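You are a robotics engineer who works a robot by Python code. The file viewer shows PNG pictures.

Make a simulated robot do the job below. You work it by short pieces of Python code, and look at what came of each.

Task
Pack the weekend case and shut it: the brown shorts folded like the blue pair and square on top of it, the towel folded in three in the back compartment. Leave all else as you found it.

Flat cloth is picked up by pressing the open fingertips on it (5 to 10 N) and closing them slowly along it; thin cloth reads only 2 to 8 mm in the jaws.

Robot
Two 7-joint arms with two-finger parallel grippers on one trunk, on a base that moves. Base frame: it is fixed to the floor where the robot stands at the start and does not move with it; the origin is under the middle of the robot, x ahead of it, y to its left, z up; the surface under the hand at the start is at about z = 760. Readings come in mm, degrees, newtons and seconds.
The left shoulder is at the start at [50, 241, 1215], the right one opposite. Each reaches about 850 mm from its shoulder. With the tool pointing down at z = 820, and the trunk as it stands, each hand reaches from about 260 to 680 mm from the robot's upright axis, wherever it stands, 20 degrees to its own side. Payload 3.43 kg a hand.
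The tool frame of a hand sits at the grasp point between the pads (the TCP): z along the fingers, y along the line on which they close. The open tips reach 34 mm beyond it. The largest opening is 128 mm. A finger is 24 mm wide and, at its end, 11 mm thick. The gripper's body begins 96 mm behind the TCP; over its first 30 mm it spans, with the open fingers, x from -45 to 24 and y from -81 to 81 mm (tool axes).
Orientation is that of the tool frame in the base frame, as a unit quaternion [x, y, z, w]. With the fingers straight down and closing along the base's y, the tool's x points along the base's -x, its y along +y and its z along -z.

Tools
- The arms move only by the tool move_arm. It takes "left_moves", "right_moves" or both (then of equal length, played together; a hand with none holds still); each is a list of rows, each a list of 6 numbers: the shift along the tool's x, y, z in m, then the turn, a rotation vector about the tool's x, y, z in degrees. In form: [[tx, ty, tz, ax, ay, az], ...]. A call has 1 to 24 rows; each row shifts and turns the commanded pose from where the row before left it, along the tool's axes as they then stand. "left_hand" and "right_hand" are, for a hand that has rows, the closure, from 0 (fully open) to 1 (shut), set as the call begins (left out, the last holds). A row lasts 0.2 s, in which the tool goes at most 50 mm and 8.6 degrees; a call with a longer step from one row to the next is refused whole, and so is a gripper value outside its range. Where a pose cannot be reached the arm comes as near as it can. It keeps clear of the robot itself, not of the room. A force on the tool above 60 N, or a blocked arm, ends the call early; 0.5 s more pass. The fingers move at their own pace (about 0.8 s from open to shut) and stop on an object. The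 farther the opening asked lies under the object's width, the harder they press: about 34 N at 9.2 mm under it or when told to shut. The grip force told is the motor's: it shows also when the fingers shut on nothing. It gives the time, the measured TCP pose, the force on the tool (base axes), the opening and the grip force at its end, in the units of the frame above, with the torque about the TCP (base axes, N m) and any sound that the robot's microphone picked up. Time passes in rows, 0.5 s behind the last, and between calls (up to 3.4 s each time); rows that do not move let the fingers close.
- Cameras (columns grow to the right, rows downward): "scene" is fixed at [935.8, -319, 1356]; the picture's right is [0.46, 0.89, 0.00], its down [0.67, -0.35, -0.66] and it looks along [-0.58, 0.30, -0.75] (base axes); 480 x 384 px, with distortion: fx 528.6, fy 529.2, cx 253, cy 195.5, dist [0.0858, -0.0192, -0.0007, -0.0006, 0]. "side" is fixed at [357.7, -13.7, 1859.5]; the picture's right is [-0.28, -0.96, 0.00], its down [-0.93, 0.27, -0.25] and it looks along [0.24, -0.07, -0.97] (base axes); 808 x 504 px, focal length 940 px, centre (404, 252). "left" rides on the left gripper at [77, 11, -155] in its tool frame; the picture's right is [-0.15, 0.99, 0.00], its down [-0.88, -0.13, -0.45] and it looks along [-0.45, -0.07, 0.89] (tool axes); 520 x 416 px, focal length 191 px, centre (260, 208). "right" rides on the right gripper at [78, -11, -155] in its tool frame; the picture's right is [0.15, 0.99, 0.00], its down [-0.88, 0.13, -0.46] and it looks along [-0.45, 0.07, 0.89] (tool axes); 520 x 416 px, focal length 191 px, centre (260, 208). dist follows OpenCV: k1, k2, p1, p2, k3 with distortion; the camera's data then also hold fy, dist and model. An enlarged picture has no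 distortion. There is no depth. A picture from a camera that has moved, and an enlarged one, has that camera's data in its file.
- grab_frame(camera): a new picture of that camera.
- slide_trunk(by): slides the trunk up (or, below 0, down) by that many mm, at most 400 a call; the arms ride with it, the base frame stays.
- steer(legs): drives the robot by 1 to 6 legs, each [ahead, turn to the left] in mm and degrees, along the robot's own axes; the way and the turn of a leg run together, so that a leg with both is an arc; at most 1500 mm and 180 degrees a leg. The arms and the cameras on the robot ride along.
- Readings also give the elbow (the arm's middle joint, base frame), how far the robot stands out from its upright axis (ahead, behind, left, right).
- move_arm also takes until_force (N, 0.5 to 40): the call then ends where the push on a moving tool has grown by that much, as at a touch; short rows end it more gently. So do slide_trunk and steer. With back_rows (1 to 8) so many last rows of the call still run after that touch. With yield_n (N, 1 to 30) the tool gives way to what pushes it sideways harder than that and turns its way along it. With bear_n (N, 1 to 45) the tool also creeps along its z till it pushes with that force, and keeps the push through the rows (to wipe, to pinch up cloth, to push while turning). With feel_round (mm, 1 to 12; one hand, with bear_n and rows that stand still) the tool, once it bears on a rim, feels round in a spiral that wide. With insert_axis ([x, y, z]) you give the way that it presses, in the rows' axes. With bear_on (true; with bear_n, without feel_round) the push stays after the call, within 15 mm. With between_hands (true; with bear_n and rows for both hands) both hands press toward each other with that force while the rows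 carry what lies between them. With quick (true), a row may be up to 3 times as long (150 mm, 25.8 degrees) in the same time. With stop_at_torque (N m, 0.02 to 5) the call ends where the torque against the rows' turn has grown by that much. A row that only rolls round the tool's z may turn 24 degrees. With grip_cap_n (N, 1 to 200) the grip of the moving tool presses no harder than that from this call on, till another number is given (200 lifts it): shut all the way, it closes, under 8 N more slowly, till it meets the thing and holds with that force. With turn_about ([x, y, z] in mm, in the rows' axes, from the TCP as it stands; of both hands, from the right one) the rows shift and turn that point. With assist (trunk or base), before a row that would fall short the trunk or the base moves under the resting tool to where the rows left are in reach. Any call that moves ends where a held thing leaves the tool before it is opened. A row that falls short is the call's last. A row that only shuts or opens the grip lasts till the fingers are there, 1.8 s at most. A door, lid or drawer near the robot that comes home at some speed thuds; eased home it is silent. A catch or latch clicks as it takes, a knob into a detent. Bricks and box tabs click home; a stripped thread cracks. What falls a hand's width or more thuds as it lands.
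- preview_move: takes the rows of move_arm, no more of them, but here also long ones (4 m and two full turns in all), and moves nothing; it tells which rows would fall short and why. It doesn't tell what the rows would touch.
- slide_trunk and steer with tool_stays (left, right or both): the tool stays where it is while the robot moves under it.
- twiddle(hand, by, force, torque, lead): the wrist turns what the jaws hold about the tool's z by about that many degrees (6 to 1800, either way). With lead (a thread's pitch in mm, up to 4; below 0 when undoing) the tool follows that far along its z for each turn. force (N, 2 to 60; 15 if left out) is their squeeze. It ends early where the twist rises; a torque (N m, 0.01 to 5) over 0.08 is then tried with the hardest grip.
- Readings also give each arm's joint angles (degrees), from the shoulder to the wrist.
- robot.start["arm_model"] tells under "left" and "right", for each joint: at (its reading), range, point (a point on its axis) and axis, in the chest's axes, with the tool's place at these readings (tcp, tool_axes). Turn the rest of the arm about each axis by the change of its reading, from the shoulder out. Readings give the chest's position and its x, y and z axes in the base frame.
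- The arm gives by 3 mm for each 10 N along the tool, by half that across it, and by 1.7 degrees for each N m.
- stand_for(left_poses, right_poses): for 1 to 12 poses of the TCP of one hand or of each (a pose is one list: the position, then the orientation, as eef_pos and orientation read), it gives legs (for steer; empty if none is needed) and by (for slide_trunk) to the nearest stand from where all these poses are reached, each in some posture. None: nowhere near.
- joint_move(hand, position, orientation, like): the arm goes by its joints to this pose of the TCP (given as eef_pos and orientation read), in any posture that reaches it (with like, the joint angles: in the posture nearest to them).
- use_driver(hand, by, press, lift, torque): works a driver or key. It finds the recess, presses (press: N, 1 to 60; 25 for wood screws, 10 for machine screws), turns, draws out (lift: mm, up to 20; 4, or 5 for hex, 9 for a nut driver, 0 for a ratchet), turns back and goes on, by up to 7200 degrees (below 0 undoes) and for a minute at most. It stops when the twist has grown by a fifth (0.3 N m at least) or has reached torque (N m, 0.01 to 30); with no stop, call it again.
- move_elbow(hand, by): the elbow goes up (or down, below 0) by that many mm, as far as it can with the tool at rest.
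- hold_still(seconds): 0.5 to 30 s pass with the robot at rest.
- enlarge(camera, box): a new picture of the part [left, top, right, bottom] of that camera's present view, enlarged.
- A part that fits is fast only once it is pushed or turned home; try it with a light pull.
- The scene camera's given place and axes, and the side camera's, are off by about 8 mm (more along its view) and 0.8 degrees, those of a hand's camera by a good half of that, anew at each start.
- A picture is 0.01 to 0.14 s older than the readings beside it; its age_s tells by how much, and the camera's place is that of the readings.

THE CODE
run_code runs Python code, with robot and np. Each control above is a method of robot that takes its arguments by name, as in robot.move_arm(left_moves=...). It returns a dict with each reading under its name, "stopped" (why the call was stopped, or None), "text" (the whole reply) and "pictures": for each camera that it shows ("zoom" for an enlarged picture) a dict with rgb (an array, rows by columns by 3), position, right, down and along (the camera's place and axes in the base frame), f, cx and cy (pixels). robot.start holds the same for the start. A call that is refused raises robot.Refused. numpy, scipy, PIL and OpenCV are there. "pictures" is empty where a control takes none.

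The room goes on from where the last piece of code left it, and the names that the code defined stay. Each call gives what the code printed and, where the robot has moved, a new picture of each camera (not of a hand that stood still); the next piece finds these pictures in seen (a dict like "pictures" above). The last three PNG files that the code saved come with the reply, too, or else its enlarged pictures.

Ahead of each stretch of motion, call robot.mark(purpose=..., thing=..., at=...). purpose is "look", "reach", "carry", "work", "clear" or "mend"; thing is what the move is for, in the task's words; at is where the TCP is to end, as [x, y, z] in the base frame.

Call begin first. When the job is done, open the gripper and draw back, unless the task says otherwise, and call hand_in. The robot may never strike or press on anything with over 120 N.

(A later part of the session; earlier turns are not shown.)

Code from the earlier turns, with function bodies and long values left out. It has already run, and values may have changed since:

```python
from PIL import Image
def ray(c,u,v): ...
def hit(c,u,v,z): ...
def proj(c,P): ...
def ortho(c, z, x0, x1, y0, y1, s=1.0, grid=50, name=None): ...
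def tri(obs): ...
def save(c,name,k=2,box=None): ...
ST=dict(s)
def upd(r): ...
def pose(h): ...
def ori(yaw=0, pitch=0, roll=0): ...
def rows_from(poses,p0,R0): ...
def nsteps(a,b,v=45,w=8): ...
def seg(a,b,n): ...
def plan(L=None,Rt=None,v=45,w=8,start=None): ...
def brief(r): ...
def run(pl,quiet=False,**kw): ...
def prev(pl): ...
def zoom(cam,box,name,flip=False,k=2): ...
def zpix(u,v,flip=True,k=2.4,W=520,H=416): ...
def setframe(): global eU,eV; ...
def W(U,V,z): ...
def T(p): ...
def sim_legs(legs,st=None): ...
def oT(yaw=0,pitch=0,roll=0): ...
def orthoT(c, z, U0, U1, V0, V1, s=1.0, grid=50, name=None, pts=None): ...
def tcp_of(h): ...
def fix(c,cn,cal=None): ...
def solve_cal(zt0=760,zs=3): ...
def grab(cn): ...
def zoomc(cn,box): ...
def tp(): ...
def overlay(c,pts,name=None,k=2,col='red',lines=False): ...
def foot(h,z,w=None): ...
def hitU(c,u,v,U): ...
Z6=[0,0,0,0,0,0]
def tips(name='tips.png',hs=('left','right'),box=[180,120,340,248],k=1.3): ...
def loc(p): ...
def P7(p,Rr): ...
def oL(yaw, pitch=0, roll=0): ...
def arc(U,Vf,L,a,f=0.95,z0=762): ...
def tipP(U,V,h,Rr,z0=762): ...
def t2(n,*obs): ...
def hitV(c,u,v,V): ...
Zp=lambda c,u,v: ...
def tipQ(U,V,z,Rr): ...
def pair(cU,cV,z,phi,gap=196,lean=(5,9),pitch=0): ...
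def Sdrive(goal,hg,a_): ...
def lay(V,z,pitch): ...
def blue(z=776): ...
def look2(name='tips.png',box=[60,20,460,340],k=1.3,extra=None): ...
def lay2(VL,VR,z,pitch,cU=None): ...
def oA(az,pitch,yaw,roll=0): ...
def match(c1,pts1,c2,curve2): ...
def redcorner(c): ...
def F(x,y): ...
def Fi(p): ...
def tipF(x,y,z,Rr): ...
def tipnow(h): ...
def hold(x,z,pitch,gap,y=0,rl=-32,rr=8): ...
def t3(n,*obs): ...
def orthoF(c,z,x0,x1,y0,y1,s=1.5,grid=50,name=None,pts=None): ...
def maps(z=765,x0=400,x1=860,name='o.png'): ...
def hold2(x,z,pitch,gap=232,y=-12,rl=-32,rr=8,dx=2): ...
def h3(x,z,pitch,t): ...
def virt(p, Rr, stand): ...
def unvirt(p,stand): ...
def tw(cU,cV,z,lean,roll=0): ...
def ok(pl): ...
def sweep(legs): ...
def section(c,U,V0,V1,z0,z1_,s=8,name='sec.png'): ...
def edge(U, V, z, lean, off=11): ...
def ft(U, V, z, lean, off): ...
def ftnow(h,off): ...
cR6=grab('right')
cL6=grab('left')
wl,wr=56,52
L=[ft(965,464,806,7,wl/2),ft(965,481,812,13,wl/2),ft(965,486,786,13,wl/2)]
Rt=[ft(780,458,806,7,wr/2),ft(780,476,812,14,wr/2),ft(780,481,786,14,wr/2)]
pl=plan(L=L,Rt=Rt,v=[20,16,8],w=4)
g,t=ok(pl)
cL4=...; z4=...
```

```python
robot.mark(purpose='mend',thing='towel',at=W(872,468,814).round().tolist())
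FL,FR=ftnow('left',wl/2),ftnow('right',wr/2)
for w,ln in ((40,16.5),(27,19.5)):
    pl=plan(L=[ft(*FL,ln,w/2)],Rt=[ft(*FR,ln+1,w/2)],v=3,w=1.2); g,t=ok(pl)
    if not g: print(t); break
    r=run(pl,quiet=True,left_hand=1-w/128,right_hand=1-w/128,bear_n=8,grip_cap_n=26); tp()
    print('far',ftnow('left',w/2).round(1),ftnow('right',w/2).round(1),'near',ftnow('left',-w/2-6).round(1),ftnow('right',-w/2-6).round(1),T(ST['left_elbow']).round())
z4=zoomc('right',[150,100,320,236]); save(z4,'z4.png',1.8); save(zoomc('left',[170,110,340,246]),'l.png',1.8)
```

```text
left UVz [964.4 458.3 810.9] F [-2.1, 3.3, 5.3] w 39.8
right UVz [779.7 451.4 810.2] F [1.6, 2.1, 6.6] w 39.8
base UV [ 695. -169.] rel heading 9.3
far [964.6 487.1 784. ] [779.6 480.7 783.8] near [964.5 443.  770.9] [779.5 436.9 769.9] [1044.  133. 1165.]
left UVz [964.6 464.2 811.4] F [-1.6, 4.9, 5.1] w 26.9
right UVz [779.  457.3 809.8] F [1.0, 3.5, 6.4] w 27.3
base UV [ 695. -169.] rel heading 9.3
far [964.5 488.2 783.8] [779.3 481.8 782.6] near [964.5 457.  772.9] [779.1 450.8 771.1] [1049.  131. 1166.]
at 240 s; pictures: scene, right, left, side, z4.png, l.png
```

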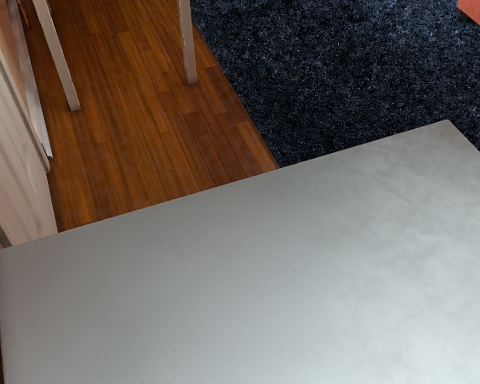

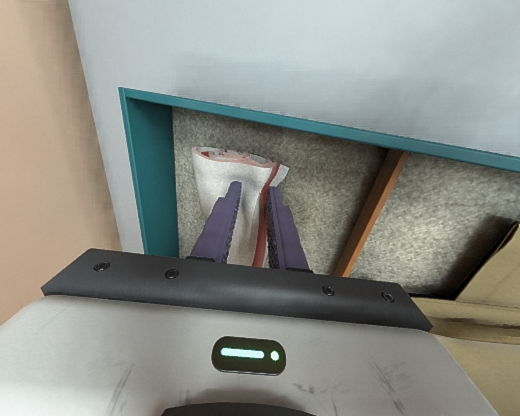

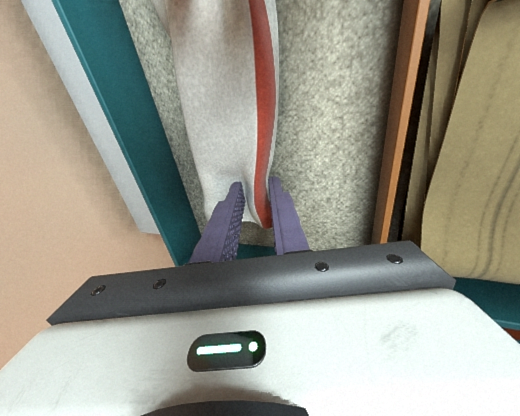

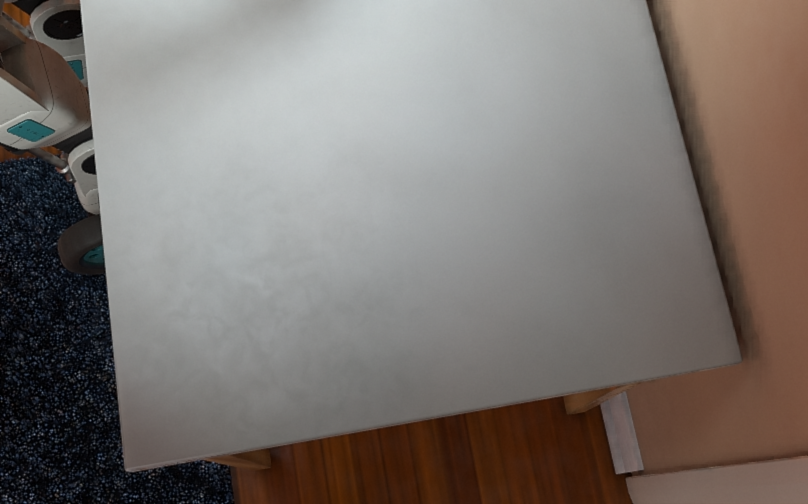

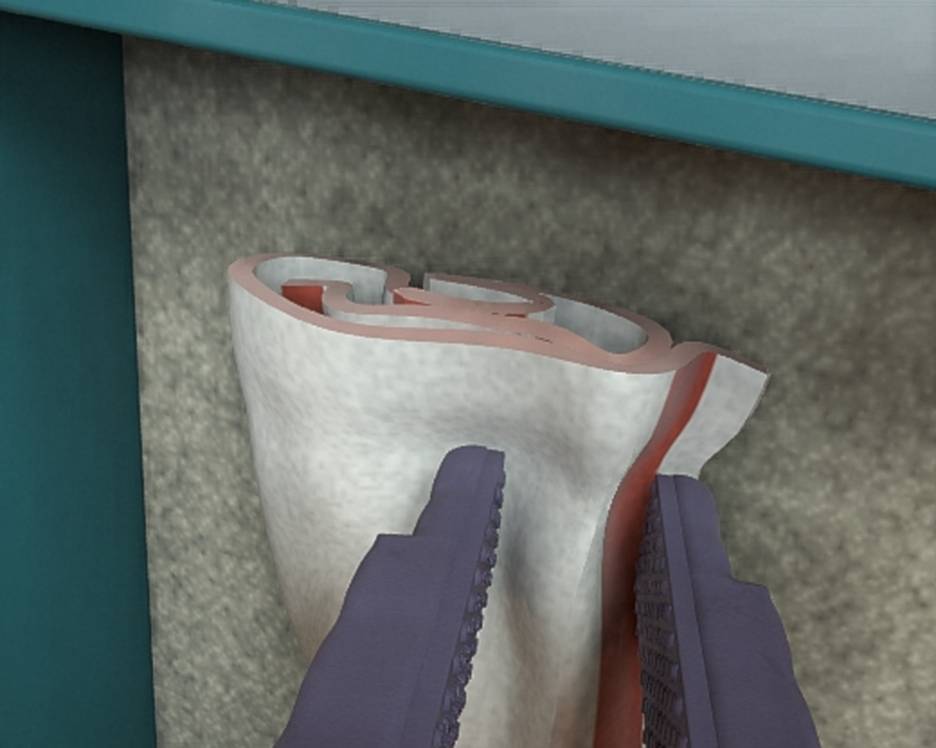

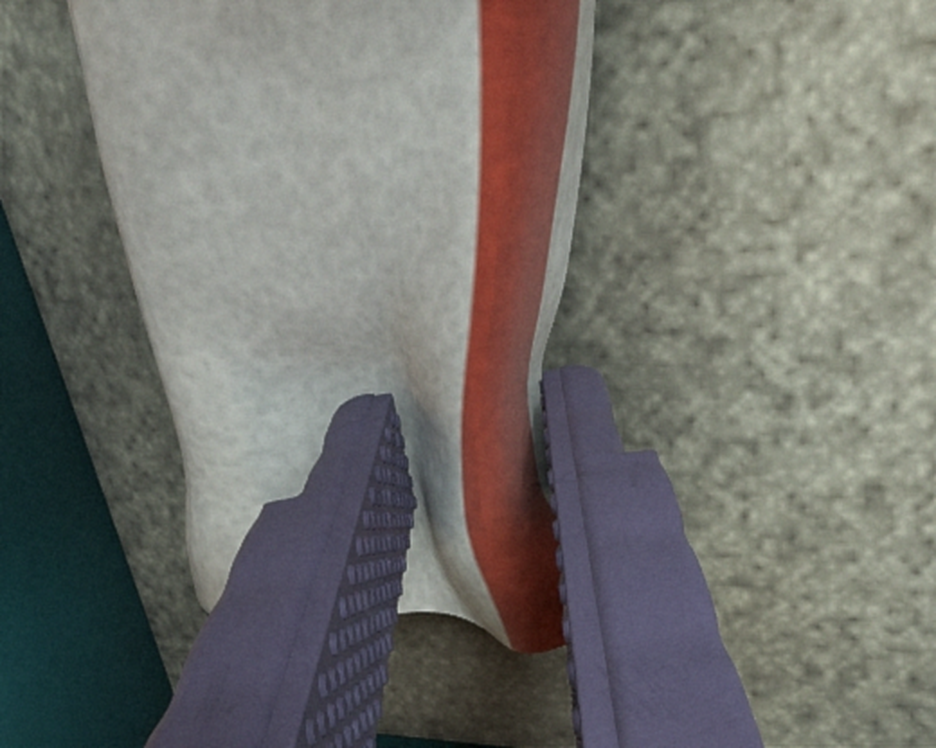

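```python
FL,FR=ftnow('left',13.5),ftnow('right',13.6)
pl=plan(L=[ft(*FL,21,9)],Rt=[ft(*FR,23,9)],v=2,w=1); print(ok(pl)[0])
r=run(pl,quiet=True,left_hand=1-18/128,right_hand=1-18/128,bear_n=7,grip_cap_n=26); tp()
FL,FR=ftnow('left',9),ftnow('right',9)
pl=plan(L=[ft(*FL,21,5.5)]*2,Rt=[ft(*FR,23,5.5)]*2,v=2,w=1)
r=run(pl,left_hand=1,right_hand=1,grip_cap_n=200); print(T(ST['left_elbow']).round())
z4=zoomc('right',[150,100,320,236]); save(z4,'z4.png',1.8); save(zoomc('left',[170,110,340,246]),'l.png',1.8)
```

```text
True
left UVz [963.9 468.4 812.6] F [-1.5, 5.3, 5.3] w 18.3
right UVz [779.5 460.1 810.9] F [0.6, 4.0, 6.8] w 19.1
base UV [ 695. -169.] rel heading 9.3
t=242.3 stopped=None
left: p=[1384.8, -282.9, 814.1] q=[0.054, 0.981, -0.185, -0.013] F=[-3.5, 3.9, 6.0] w=9.4 g=33.8 el=[1504.0, 47.0, 1167.0] j=[82.9, 14.1, -119.7, 48.0, -84.1, 42.8, -61.4]
right: p=[1201.5, -256.9, 812.0] q=[0.049, 0.979, -0.2, -0.011] F=[1.5, 1.3, 4.8] w=7.8 g=31.5 el=[1000.0, 43.0, 1076.0] j=[62.2, -3.4, -71.9, 44.1, 37.1, -70.2, -30.9]
base=[1182.1, 382.2, -86.5] chest=[1183.7, 381.4, 1214.4] out=[700.0, 280.0, 370.0, 300.0]
left joints allow a turn about the tool's z of: [110.0, -240.0]
right joints allow a turn about the tool's z of: [220.0, -150.0]
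[1049.  132. 1167.]
at 242 s; pictures: scene, right, left, side, z4.png, l.png
```

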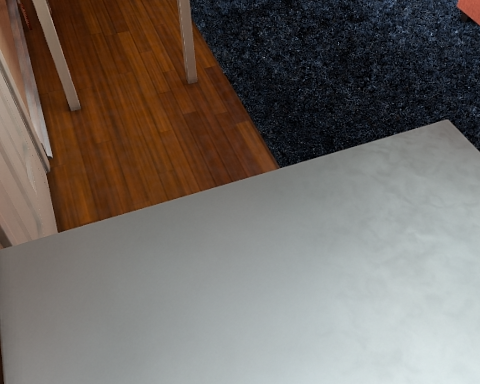

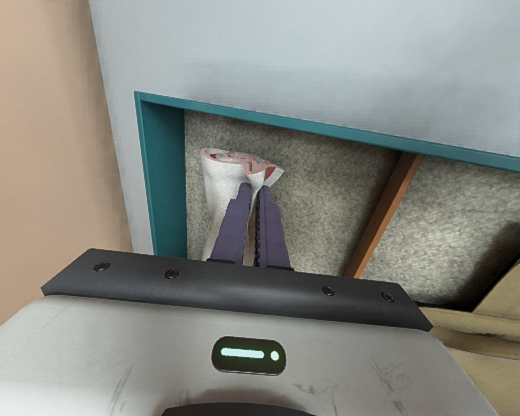

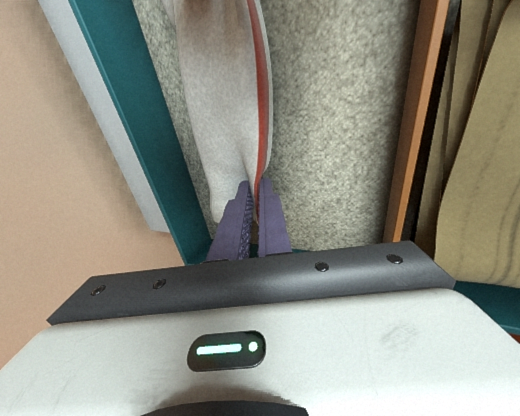

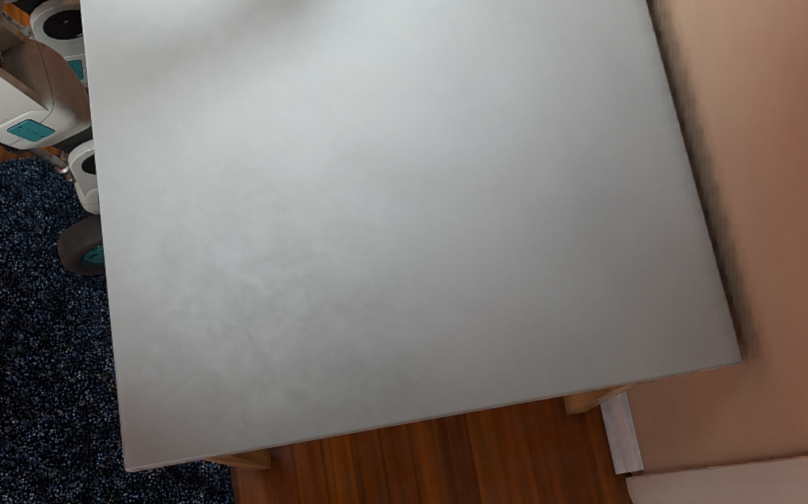

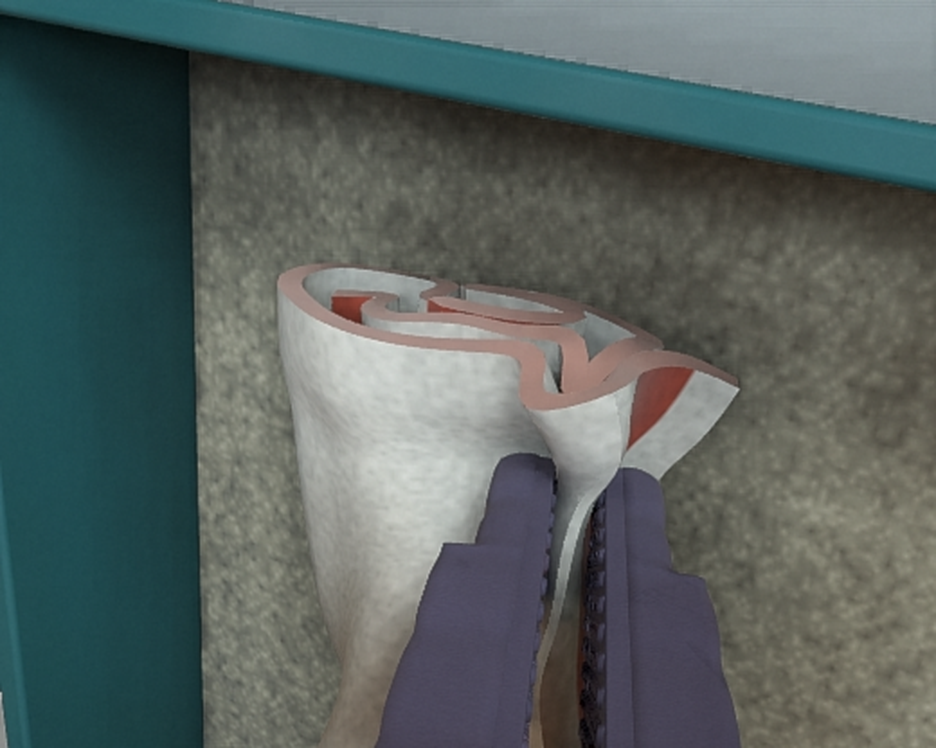

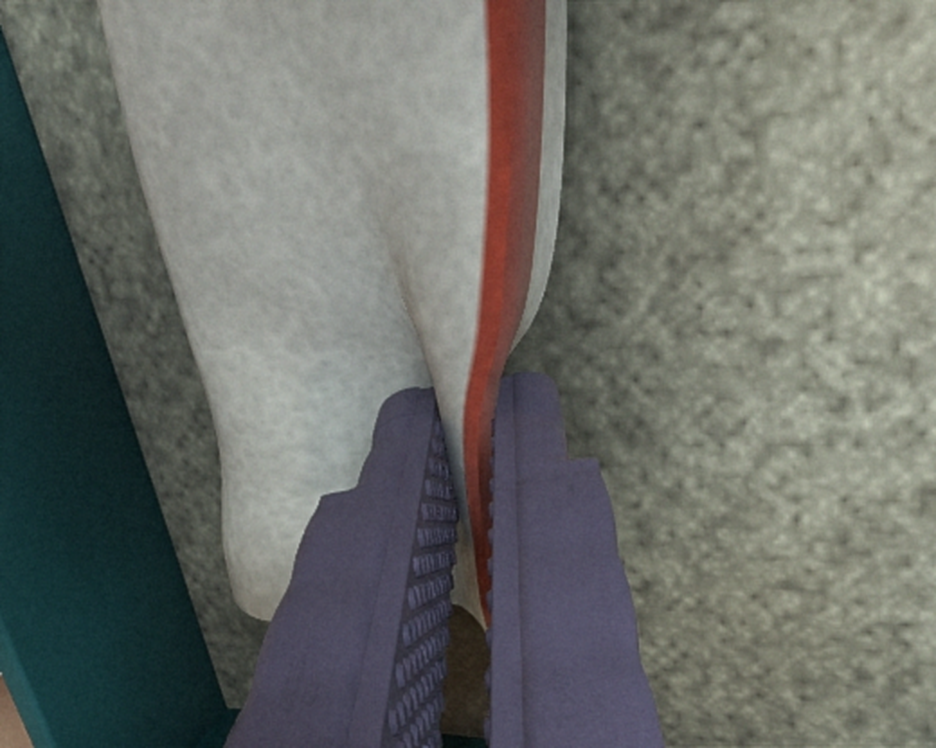

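```python
robot.mark(purpose='mend',thing='towel',at=W(872,484,888).round().tolist())
print(T(tipnow('left')),T(tipnow('right')))
L=[tipQ(964,488,810,oL(90,18)),tipQ(964,496,855,oL(90,16))]
Rt=[tipQ(779,483,810,oL(90,19)),tipQ(779,494,855,oL(90,16))]
pl=plan(L=L,Rt=Rt,v=[9,13],w=2); g,t=ok(pl); print(g,t)
if g:
    r=run(pl); print(T(ST['left_elbow']).round())
    z4=zoomc('right',[170,100,320,220]); save(z4,'z4.png',1.8); save(grab('left'),'l.png',1.8)
```

```text
[963.12976979 484.34647219 782.43956172] [778.38738302 477.95079642 780.72560324]
True every row is in reach
t=244.4 stopped=None
left: p=[1384.5, -298.3, 884.4] q=[0.049, 0.989, -0.141, -0.005] F=[-3.0, 1.6, 0.6] w=9.0 g=33.8 el=[1486.0, 40.0, 1194.0] j=[87.8, 10.7, -114.6, 39.6, -77.4, 57.3, -70.0]
right: p=[1199.2, -277.3, 885.3] q=[0.05, 0.989, -0.141, -0.005] F=[1.1, -0.2, 0.7] w=7.4 g=30.6 el=[1023.0, 28.0, 1128.0] j=[71.9, -7.7, -64.8, 33.1, 45.6, -77.7, -42.3]
base=[1182.1, 382.2, -86.5] chest=[1183.8, 380.0, 1214.4] out=[730.0, 280.0, 350.0, 300.0]
left joints allow a turn about the tool's z of: [100.0, -250.0]
right joints allow a turn about the tool's z of: [220.0, -130.0]
[1031.  140. 1194.]
at 245 s; pictures: scene, right, left, side, z4.png, l.png
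```

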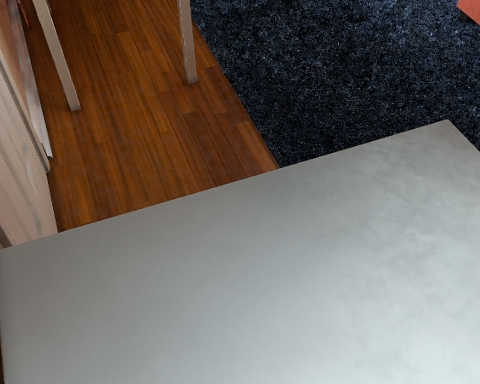

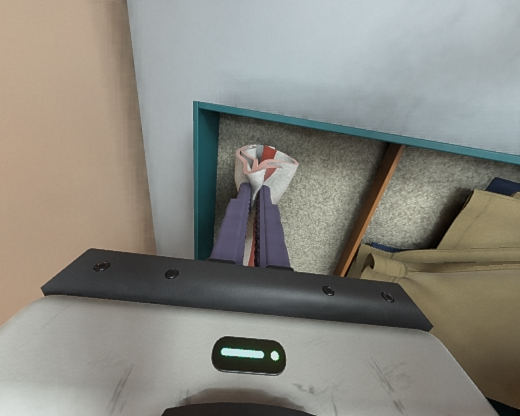

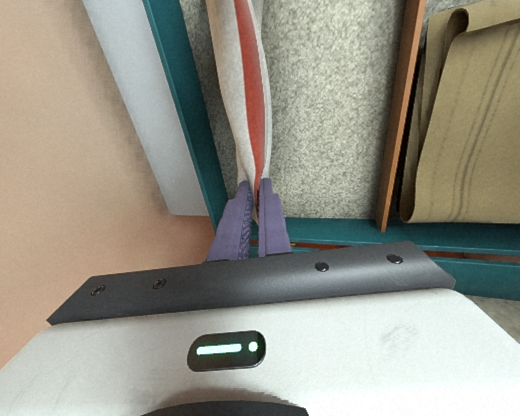

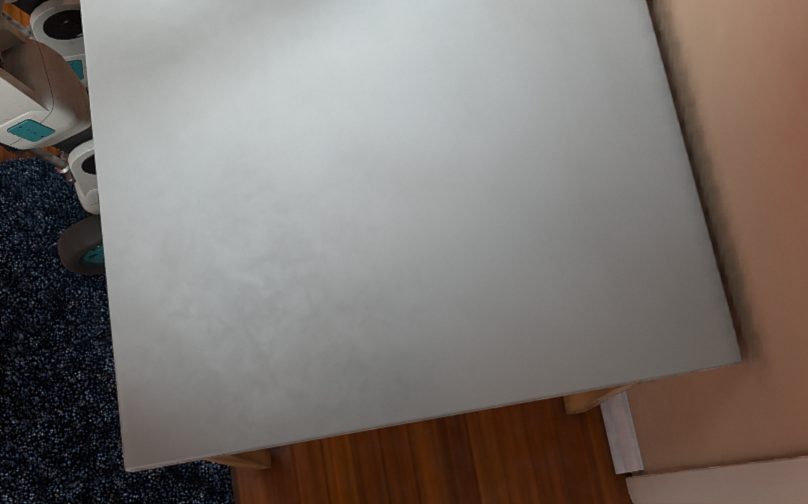

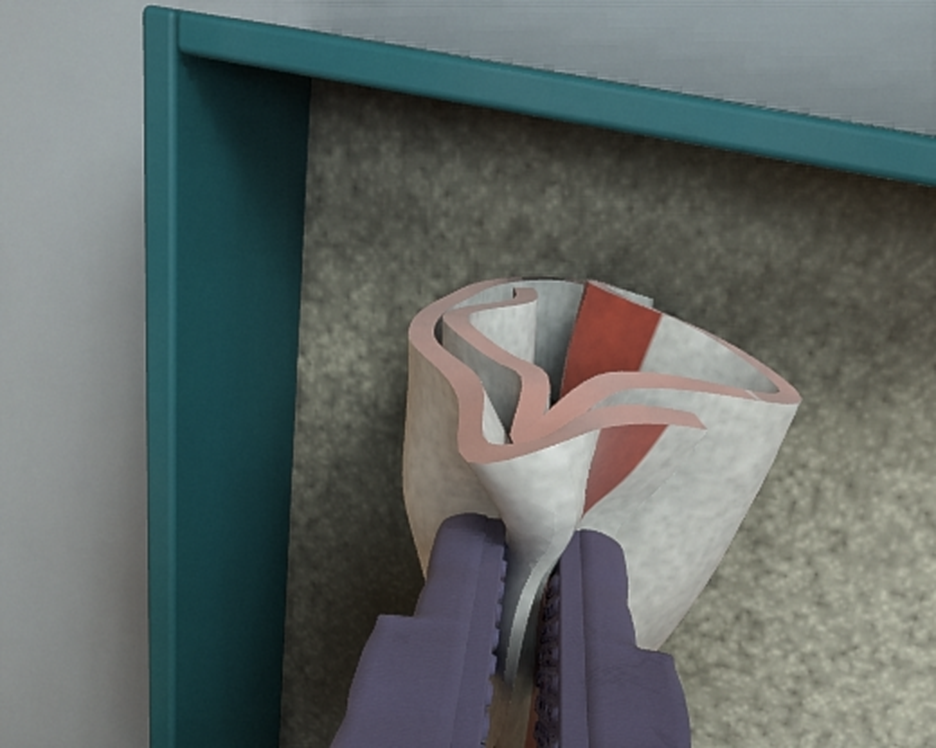

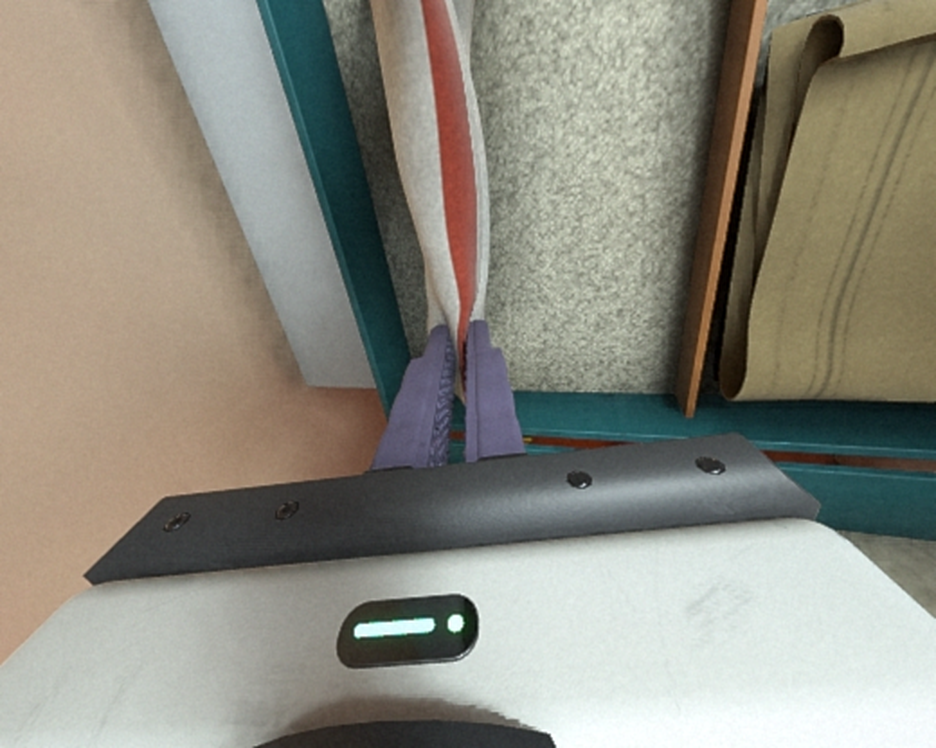

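```python
robot.mark(purpose='mend',thing='towel',at=W(872,500,935).round().tolist())
pl=plan(L=[tipQ(964,512,905,oL(90,18))],Rt=[tipQ(779,512,905,oL(90,18))],v=13,w=2); g,t=ok(pl); print(g,t)
if g:
    r=run(pl); print(T(ST['left_elbow']).round())
    z4=zoomc('right',[180,110,320,222]); save(z4,'z4.png',1.8); save(grab('left'),'l.png',1.8)
```

```text
True every row is in reach
t=246.1 stopped=None
left: p=[1383.0, -313.4, 938.0] q=[0.049, 0.987, -0.153, -0.006] F=[-1.5, -0.4, 0.9] w=9.0 g=33.8 el=[1482.0, 39.0, 1218.0] j=[92.0, 10.0, -112.7, 37.6, -76.5, 61.4, -71.9]
right: p=[1198.8, -294.5, 938.3] q=[0.049, 0.986, -0.156, -0.009] F=[1.3, -0.4, -0.4] w=7.4 g=30.2 el=[1032.0, 23.0, 1158.0] j=[77.6, -9.4, -63.0, 29.7, 45.9, -80.3, -44.7]
base=[1182.1, 382.2, -86.5] chest=[1183.9, 380.0, 1214.4] out=[740.0, 280.0, 350.0, 300.0]
left joints allow a turn about the tool's z of: [100.0, -250.0]
right joints allow a turn about the tool's z of: [220.0, -130.0]
[1028.  142. 1218.]
at 247 s; pictures: scene, right, left, side, z4.png, l.png
```

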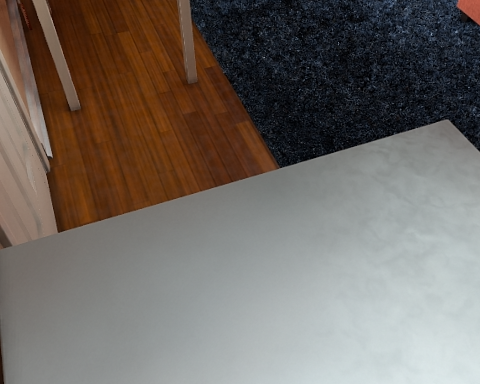

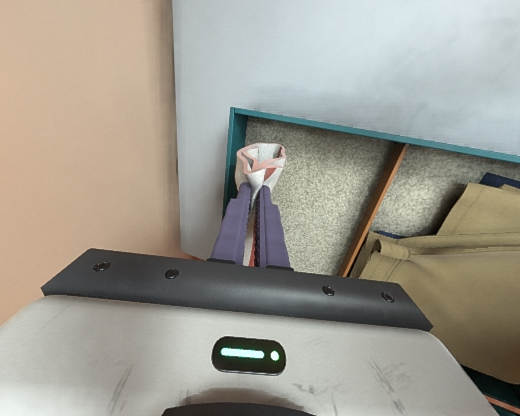

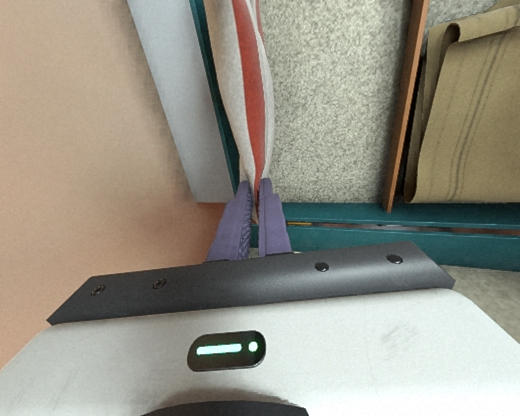

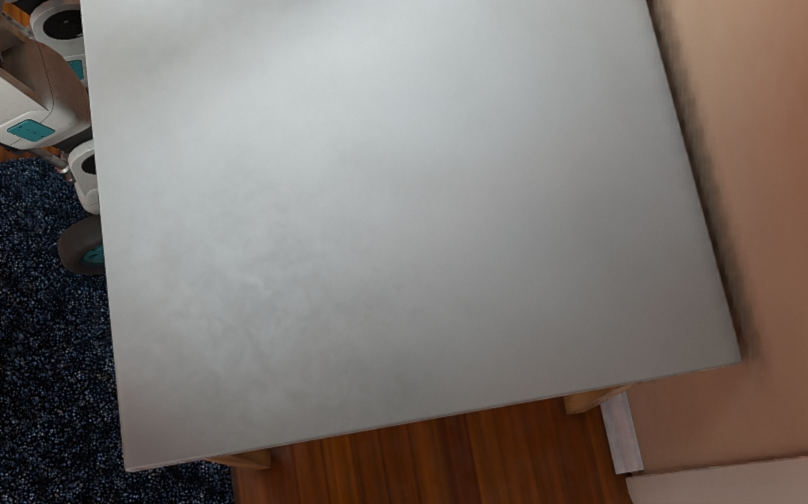

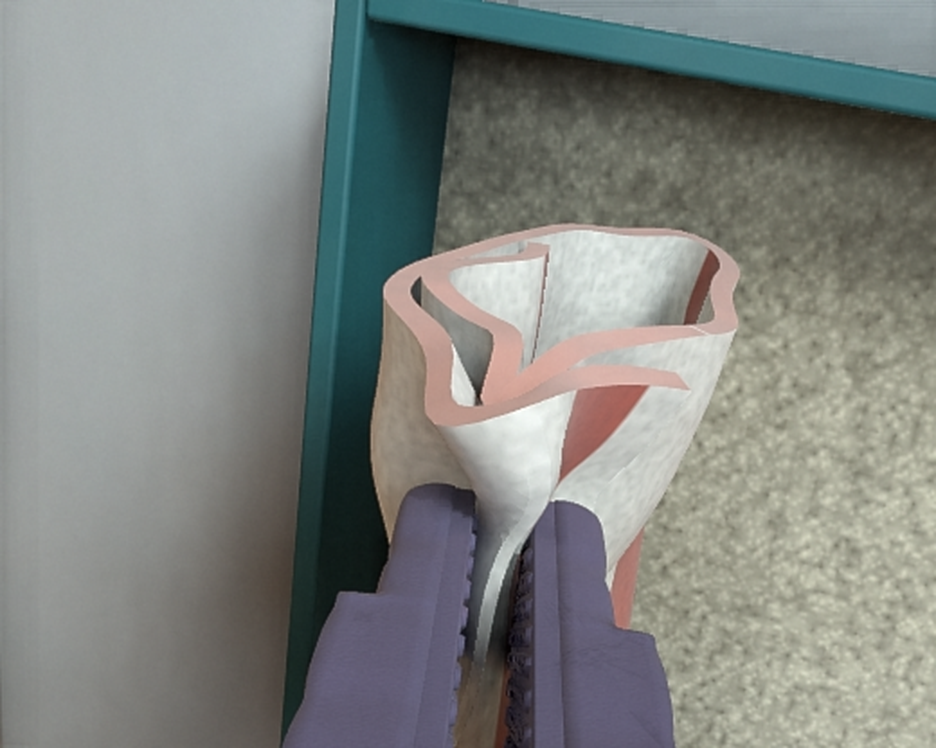

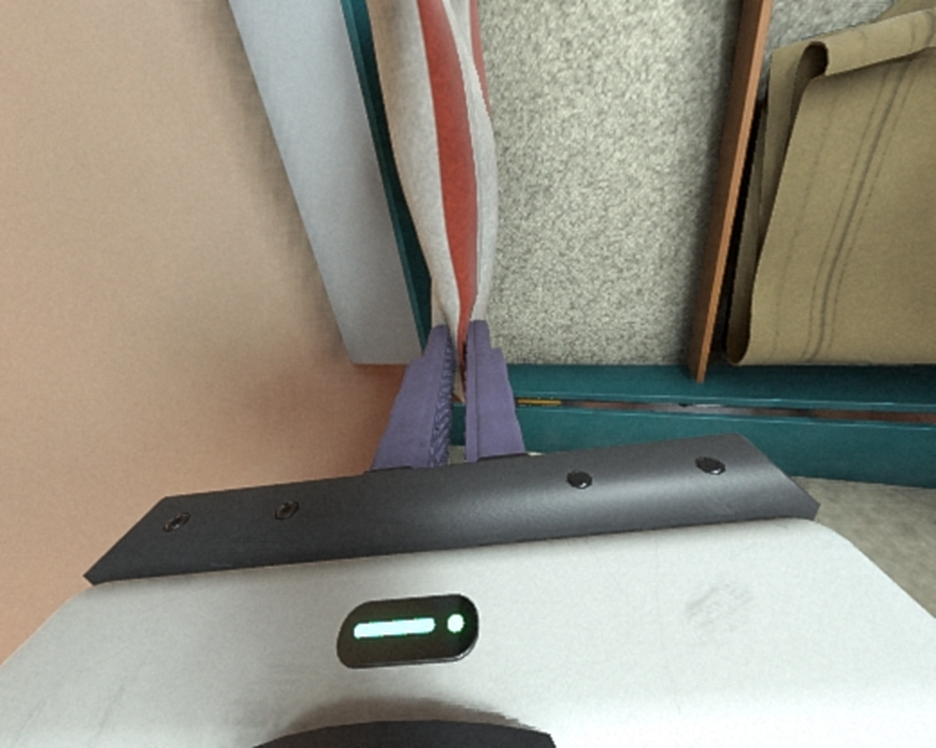

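```python
for n,(u,v) in [('apex',(455,420)),('flap edge',(688,386)),('far bulge',(386,290)),('bottom',(565,226)),('bottom near',(700,235)),('near bulge',(738,270)),('near kink',(736,328)),('inner end',(545,243))]:
    print(n,[hitU(z4,u/1.8,v/1.8,U).round()[1:].tolist() for U in (736,740,744)])
path=[(530,880,22),(522,866,20),(495,858,15),(465,843,10),(438,822,5),(420,804,2)]
pl=plan(L=[tipQ(964,V,z,oL(90,l)) for V,z,l in path],Rt=[tipQ(779,V,z,oL(90,l)) for V,z,l in path],v=11,w=2.5); print(ok(pl),len(pl['left_moves']))
```

```text
apex [[498.0, 976.0], [502.0, 964.0], [506.0, 951.0]]
flap edge [[482.0, 942.0], [484.0, 926.0], [486.0, 909.0]]
far bulge [[526.0, 929.0], [533.0, 910.0], [541.0, 892.0]]
bottom [[527.0, 840.0], [534.0, 812.0], [542.0, 784.0]]
bottom near [[505.0, 813.0], [510.0, 782.0], [515.0, 751.0]]
near bulge [[491.0, 849.0], [495.0, 822.0], [498.0, 795.0]]
near kink [[482.0, 902.0], [485.0, 881.0], [488.0, 860.0]]
inner end [[523.0, 864.0], [530.0, 839.0], [538.0, 814.0]]
(True, 'every row is in reach') 17
at 247 s; pictures: scene, side
```

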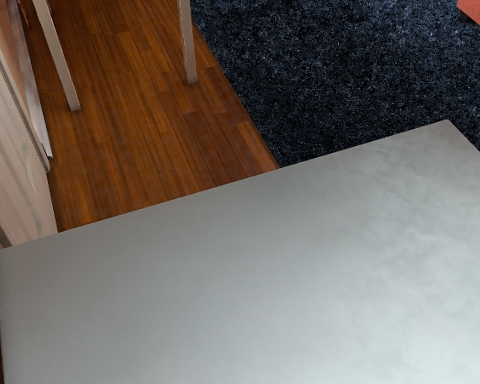

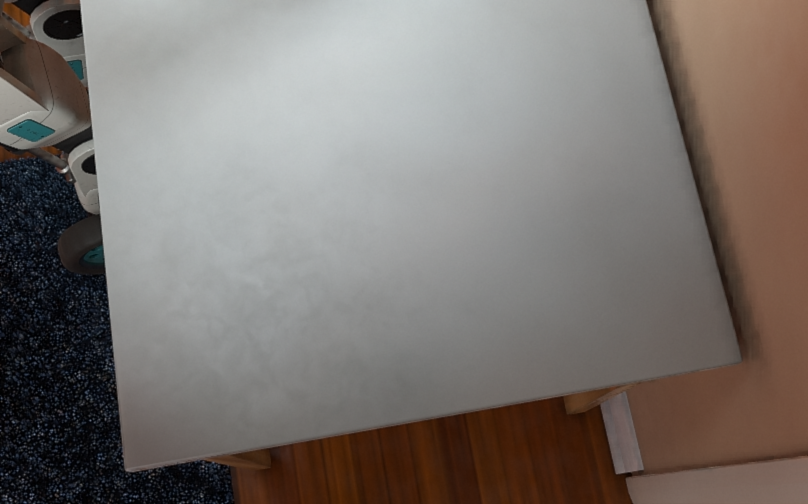

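```python
robot.mark(purpose='mend',thing='towel',at=W(872,419,838).round().tolist())
path=[(530,888,22),(526,872,21),(498,863,16),(468,847,10.5),(442,826,5.5),(424,806,2)]
pl=plan(L=[tipQ(964,V,z,oL(90,l)) for V,z,l in path],Rt=[tipQ(779,V,z,oL(90,l)) for V,z,l in path],v=10,w=2.5); g,t=ok(pl); print(g,t,len(pl['left_moves']))
if g:
    r=run(pl); print(T(ST['left_elbow']).round())
    z4=zoomc('right',[120,85,320,245]); save(z4,'z4.png',1.8); save(grab('left'),'l.png',1.8)
```

```text
True every row is in reach 19
t=251.2 stopped=None
left: p=[1389.6, -233.8, 839.4] q=[0.05, 0.999, -0.017, -0.001] F=[-1.4, -0.1, 0.0] w=9.0 g=33.9 el=[1485.0, 42.0, 1174.0] j=[83.9, 10.7, -113.7, 39.1, -74.6, 67.9, -72.1]
right: p=[1206.2, -215.6, 838.9] q=[0.051, 0.999, -0.017, -0.001] F=[1.5, -0.9, 0.1] w=6.6 g=27.7 el=[1036.0, 37.0, 1110.0] j=[67.9, -10.3, -60.1, 28.6, 49.0, -84.2, -46.0]
base=[1182.1, 382.2, -86.5] chest=[1183.9, 380.2, 1214.4] out=[690.0, 280.0, 350.0, 300.0]
left joints allow a turn about the tool's z of: [100.0, -250.0]
right joints allow a turn about the tool's z of: [220.0, -130.0]
[1030.  139. 1174.]
at 251 s; pictures: scene, right, left, side, z4.png, l.png
```

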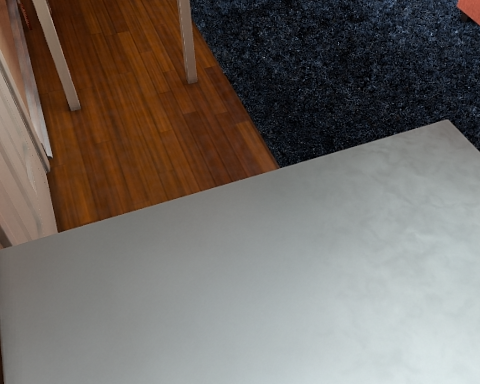

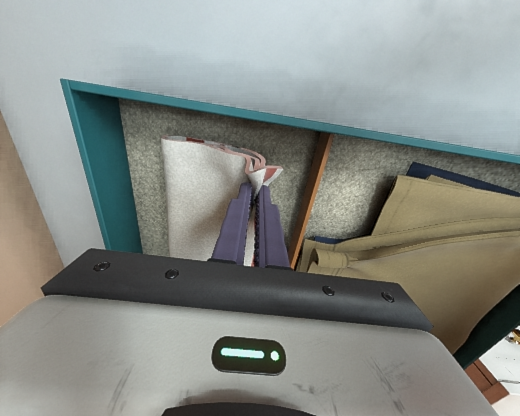

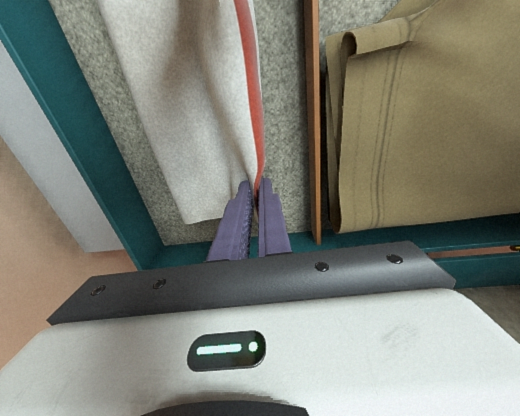

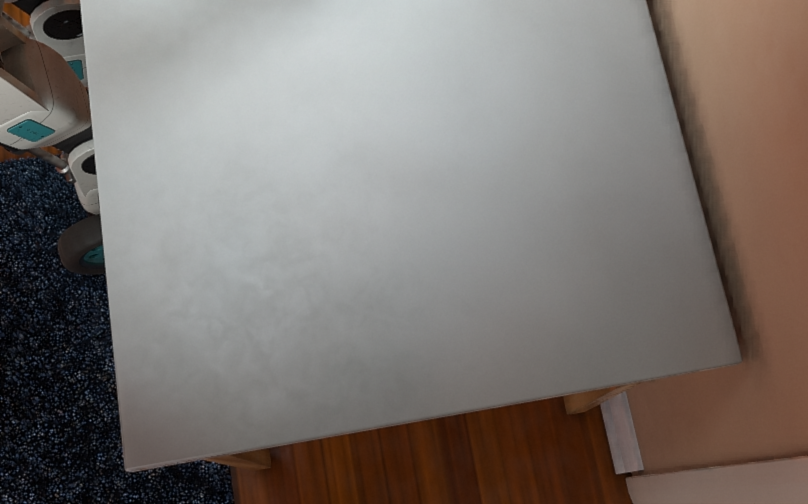

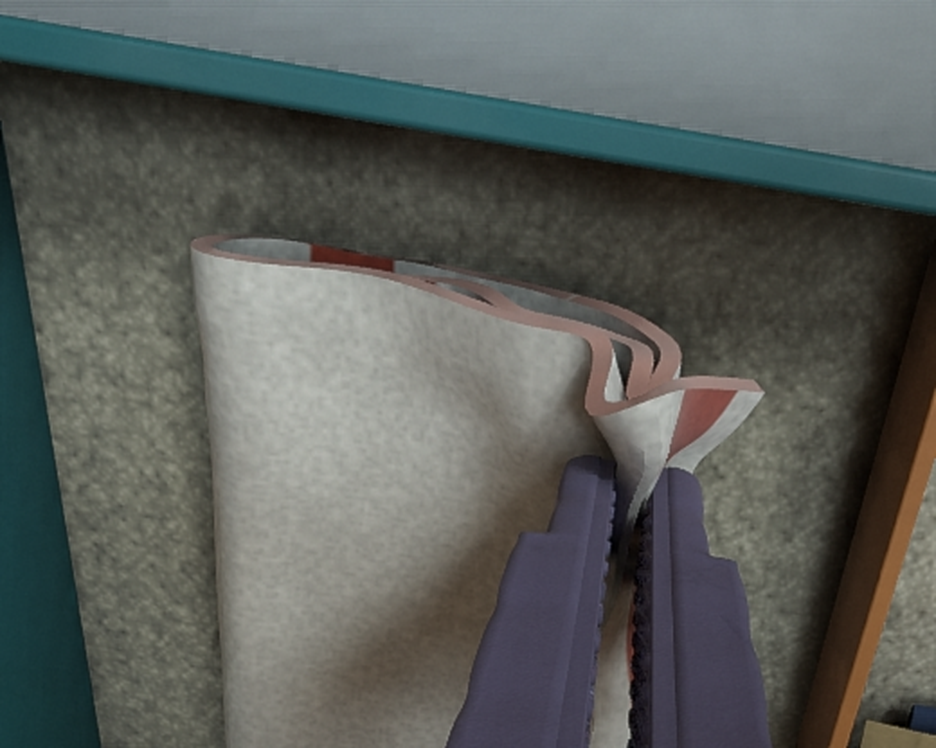

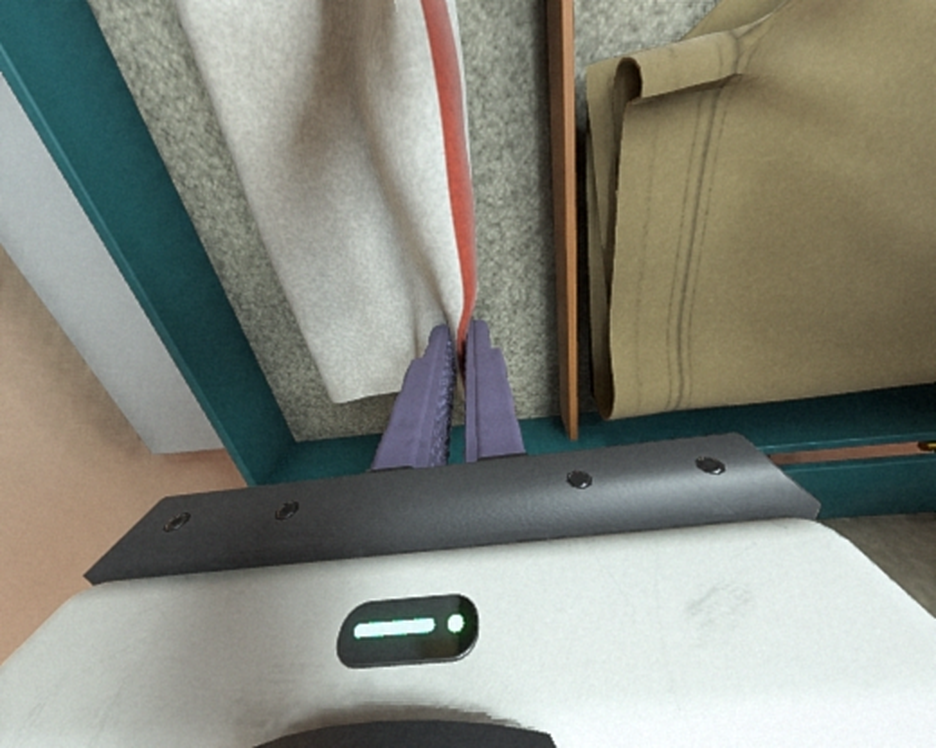

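```python
robot.mark(purpose='clear',thing='towel',at=W(872,425,905).round().tolist())
O=oL(90,-1)
pl=plan(L=[tipQ(964,410,808,O),tipQ(964,408,812,O)],Rt=[tipQ(779,410,808,O),tipQ(779,408,812,O)],v=[5,2],w=2); g,t=ok(pl); print(g,t)
r=run(pl,quiet=True,left_hand=1-48/128,right_hand=1-48/128); tp()
z3=zoomc('right',[120,85,320,245]); save(z3,'z3.png',1.8)
O=oL(90,0)
pl=plan(L=[tipQ(962,422,872,O)],Rt=[tipQ(777,422,872,O)],v=22,w=2); g,t=ok(pl); print(g,t)
if g:
    r=run(pl); print(T(ST['left_elbow']).round())
cR6=grab('right'); cL6=grab('left')
z4=zoomc('right',[150,85,330,229]); save(z4,'z4.png',1.8)
a=orthoT(cL6,779,700,1060,350,590,2.5,grid=20); b=orthoT(cR6,779,700,1060,350,590,2.5,grid=20)
I=Image.new('RGB',(900,1200)); I.paste(a,(0,0)); I.paste(b,(0,600)); I.save('o.png')
```

```text
True every row is in reach
left UVz [964.8 408.8 845.3] F [-1.8, 1.4, 1.0] w 48.0
right UVz [778.5 408.5 846.2] F [-0.2, -0.1, 0.0] w 47.6
base UV [ 695. -169.] rel heading 9.3
True every row is in reach
t=253.8 stopped=None
left: p=[1388.0, -233.2, 906.4] q=[0.05, 0.999, 0.005, -0.001] F=[-2.0, 0.7, 1.8] w=48.0 g=0.0 el=[1488.0, 40.0, 1208.0] j=[90.2, 11.2, -111.7, 40.4, -72.8, 76.8, -72.0]
right: p=[1204.5, -214.0, 906.0] q=[0.051, 0.999, -0.001, -0.003] F=[0.7, 0.6, 0.7] w=47.6 g=0.0 el=[1023.0, 25.0, 1137.0] j=[73.4, -7.7, -60.5, 34.8, 54.5, -93.4, -43.5]
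base=[1182.1, 382.2, -86.5] chest=[1183.9, 379.9, 1214.6] out=[690.0, 280.0, 350.0, 300.0]
left joints allow a turn about the tool's z of: [100.0, -250.0]
right joints allow a turn about the tool's z of: [220.0, -130.0]
[1033.  140. 1208.]
at 254 s; pictures: scene, right, left, side, z3.png, z4.png, o.png
```

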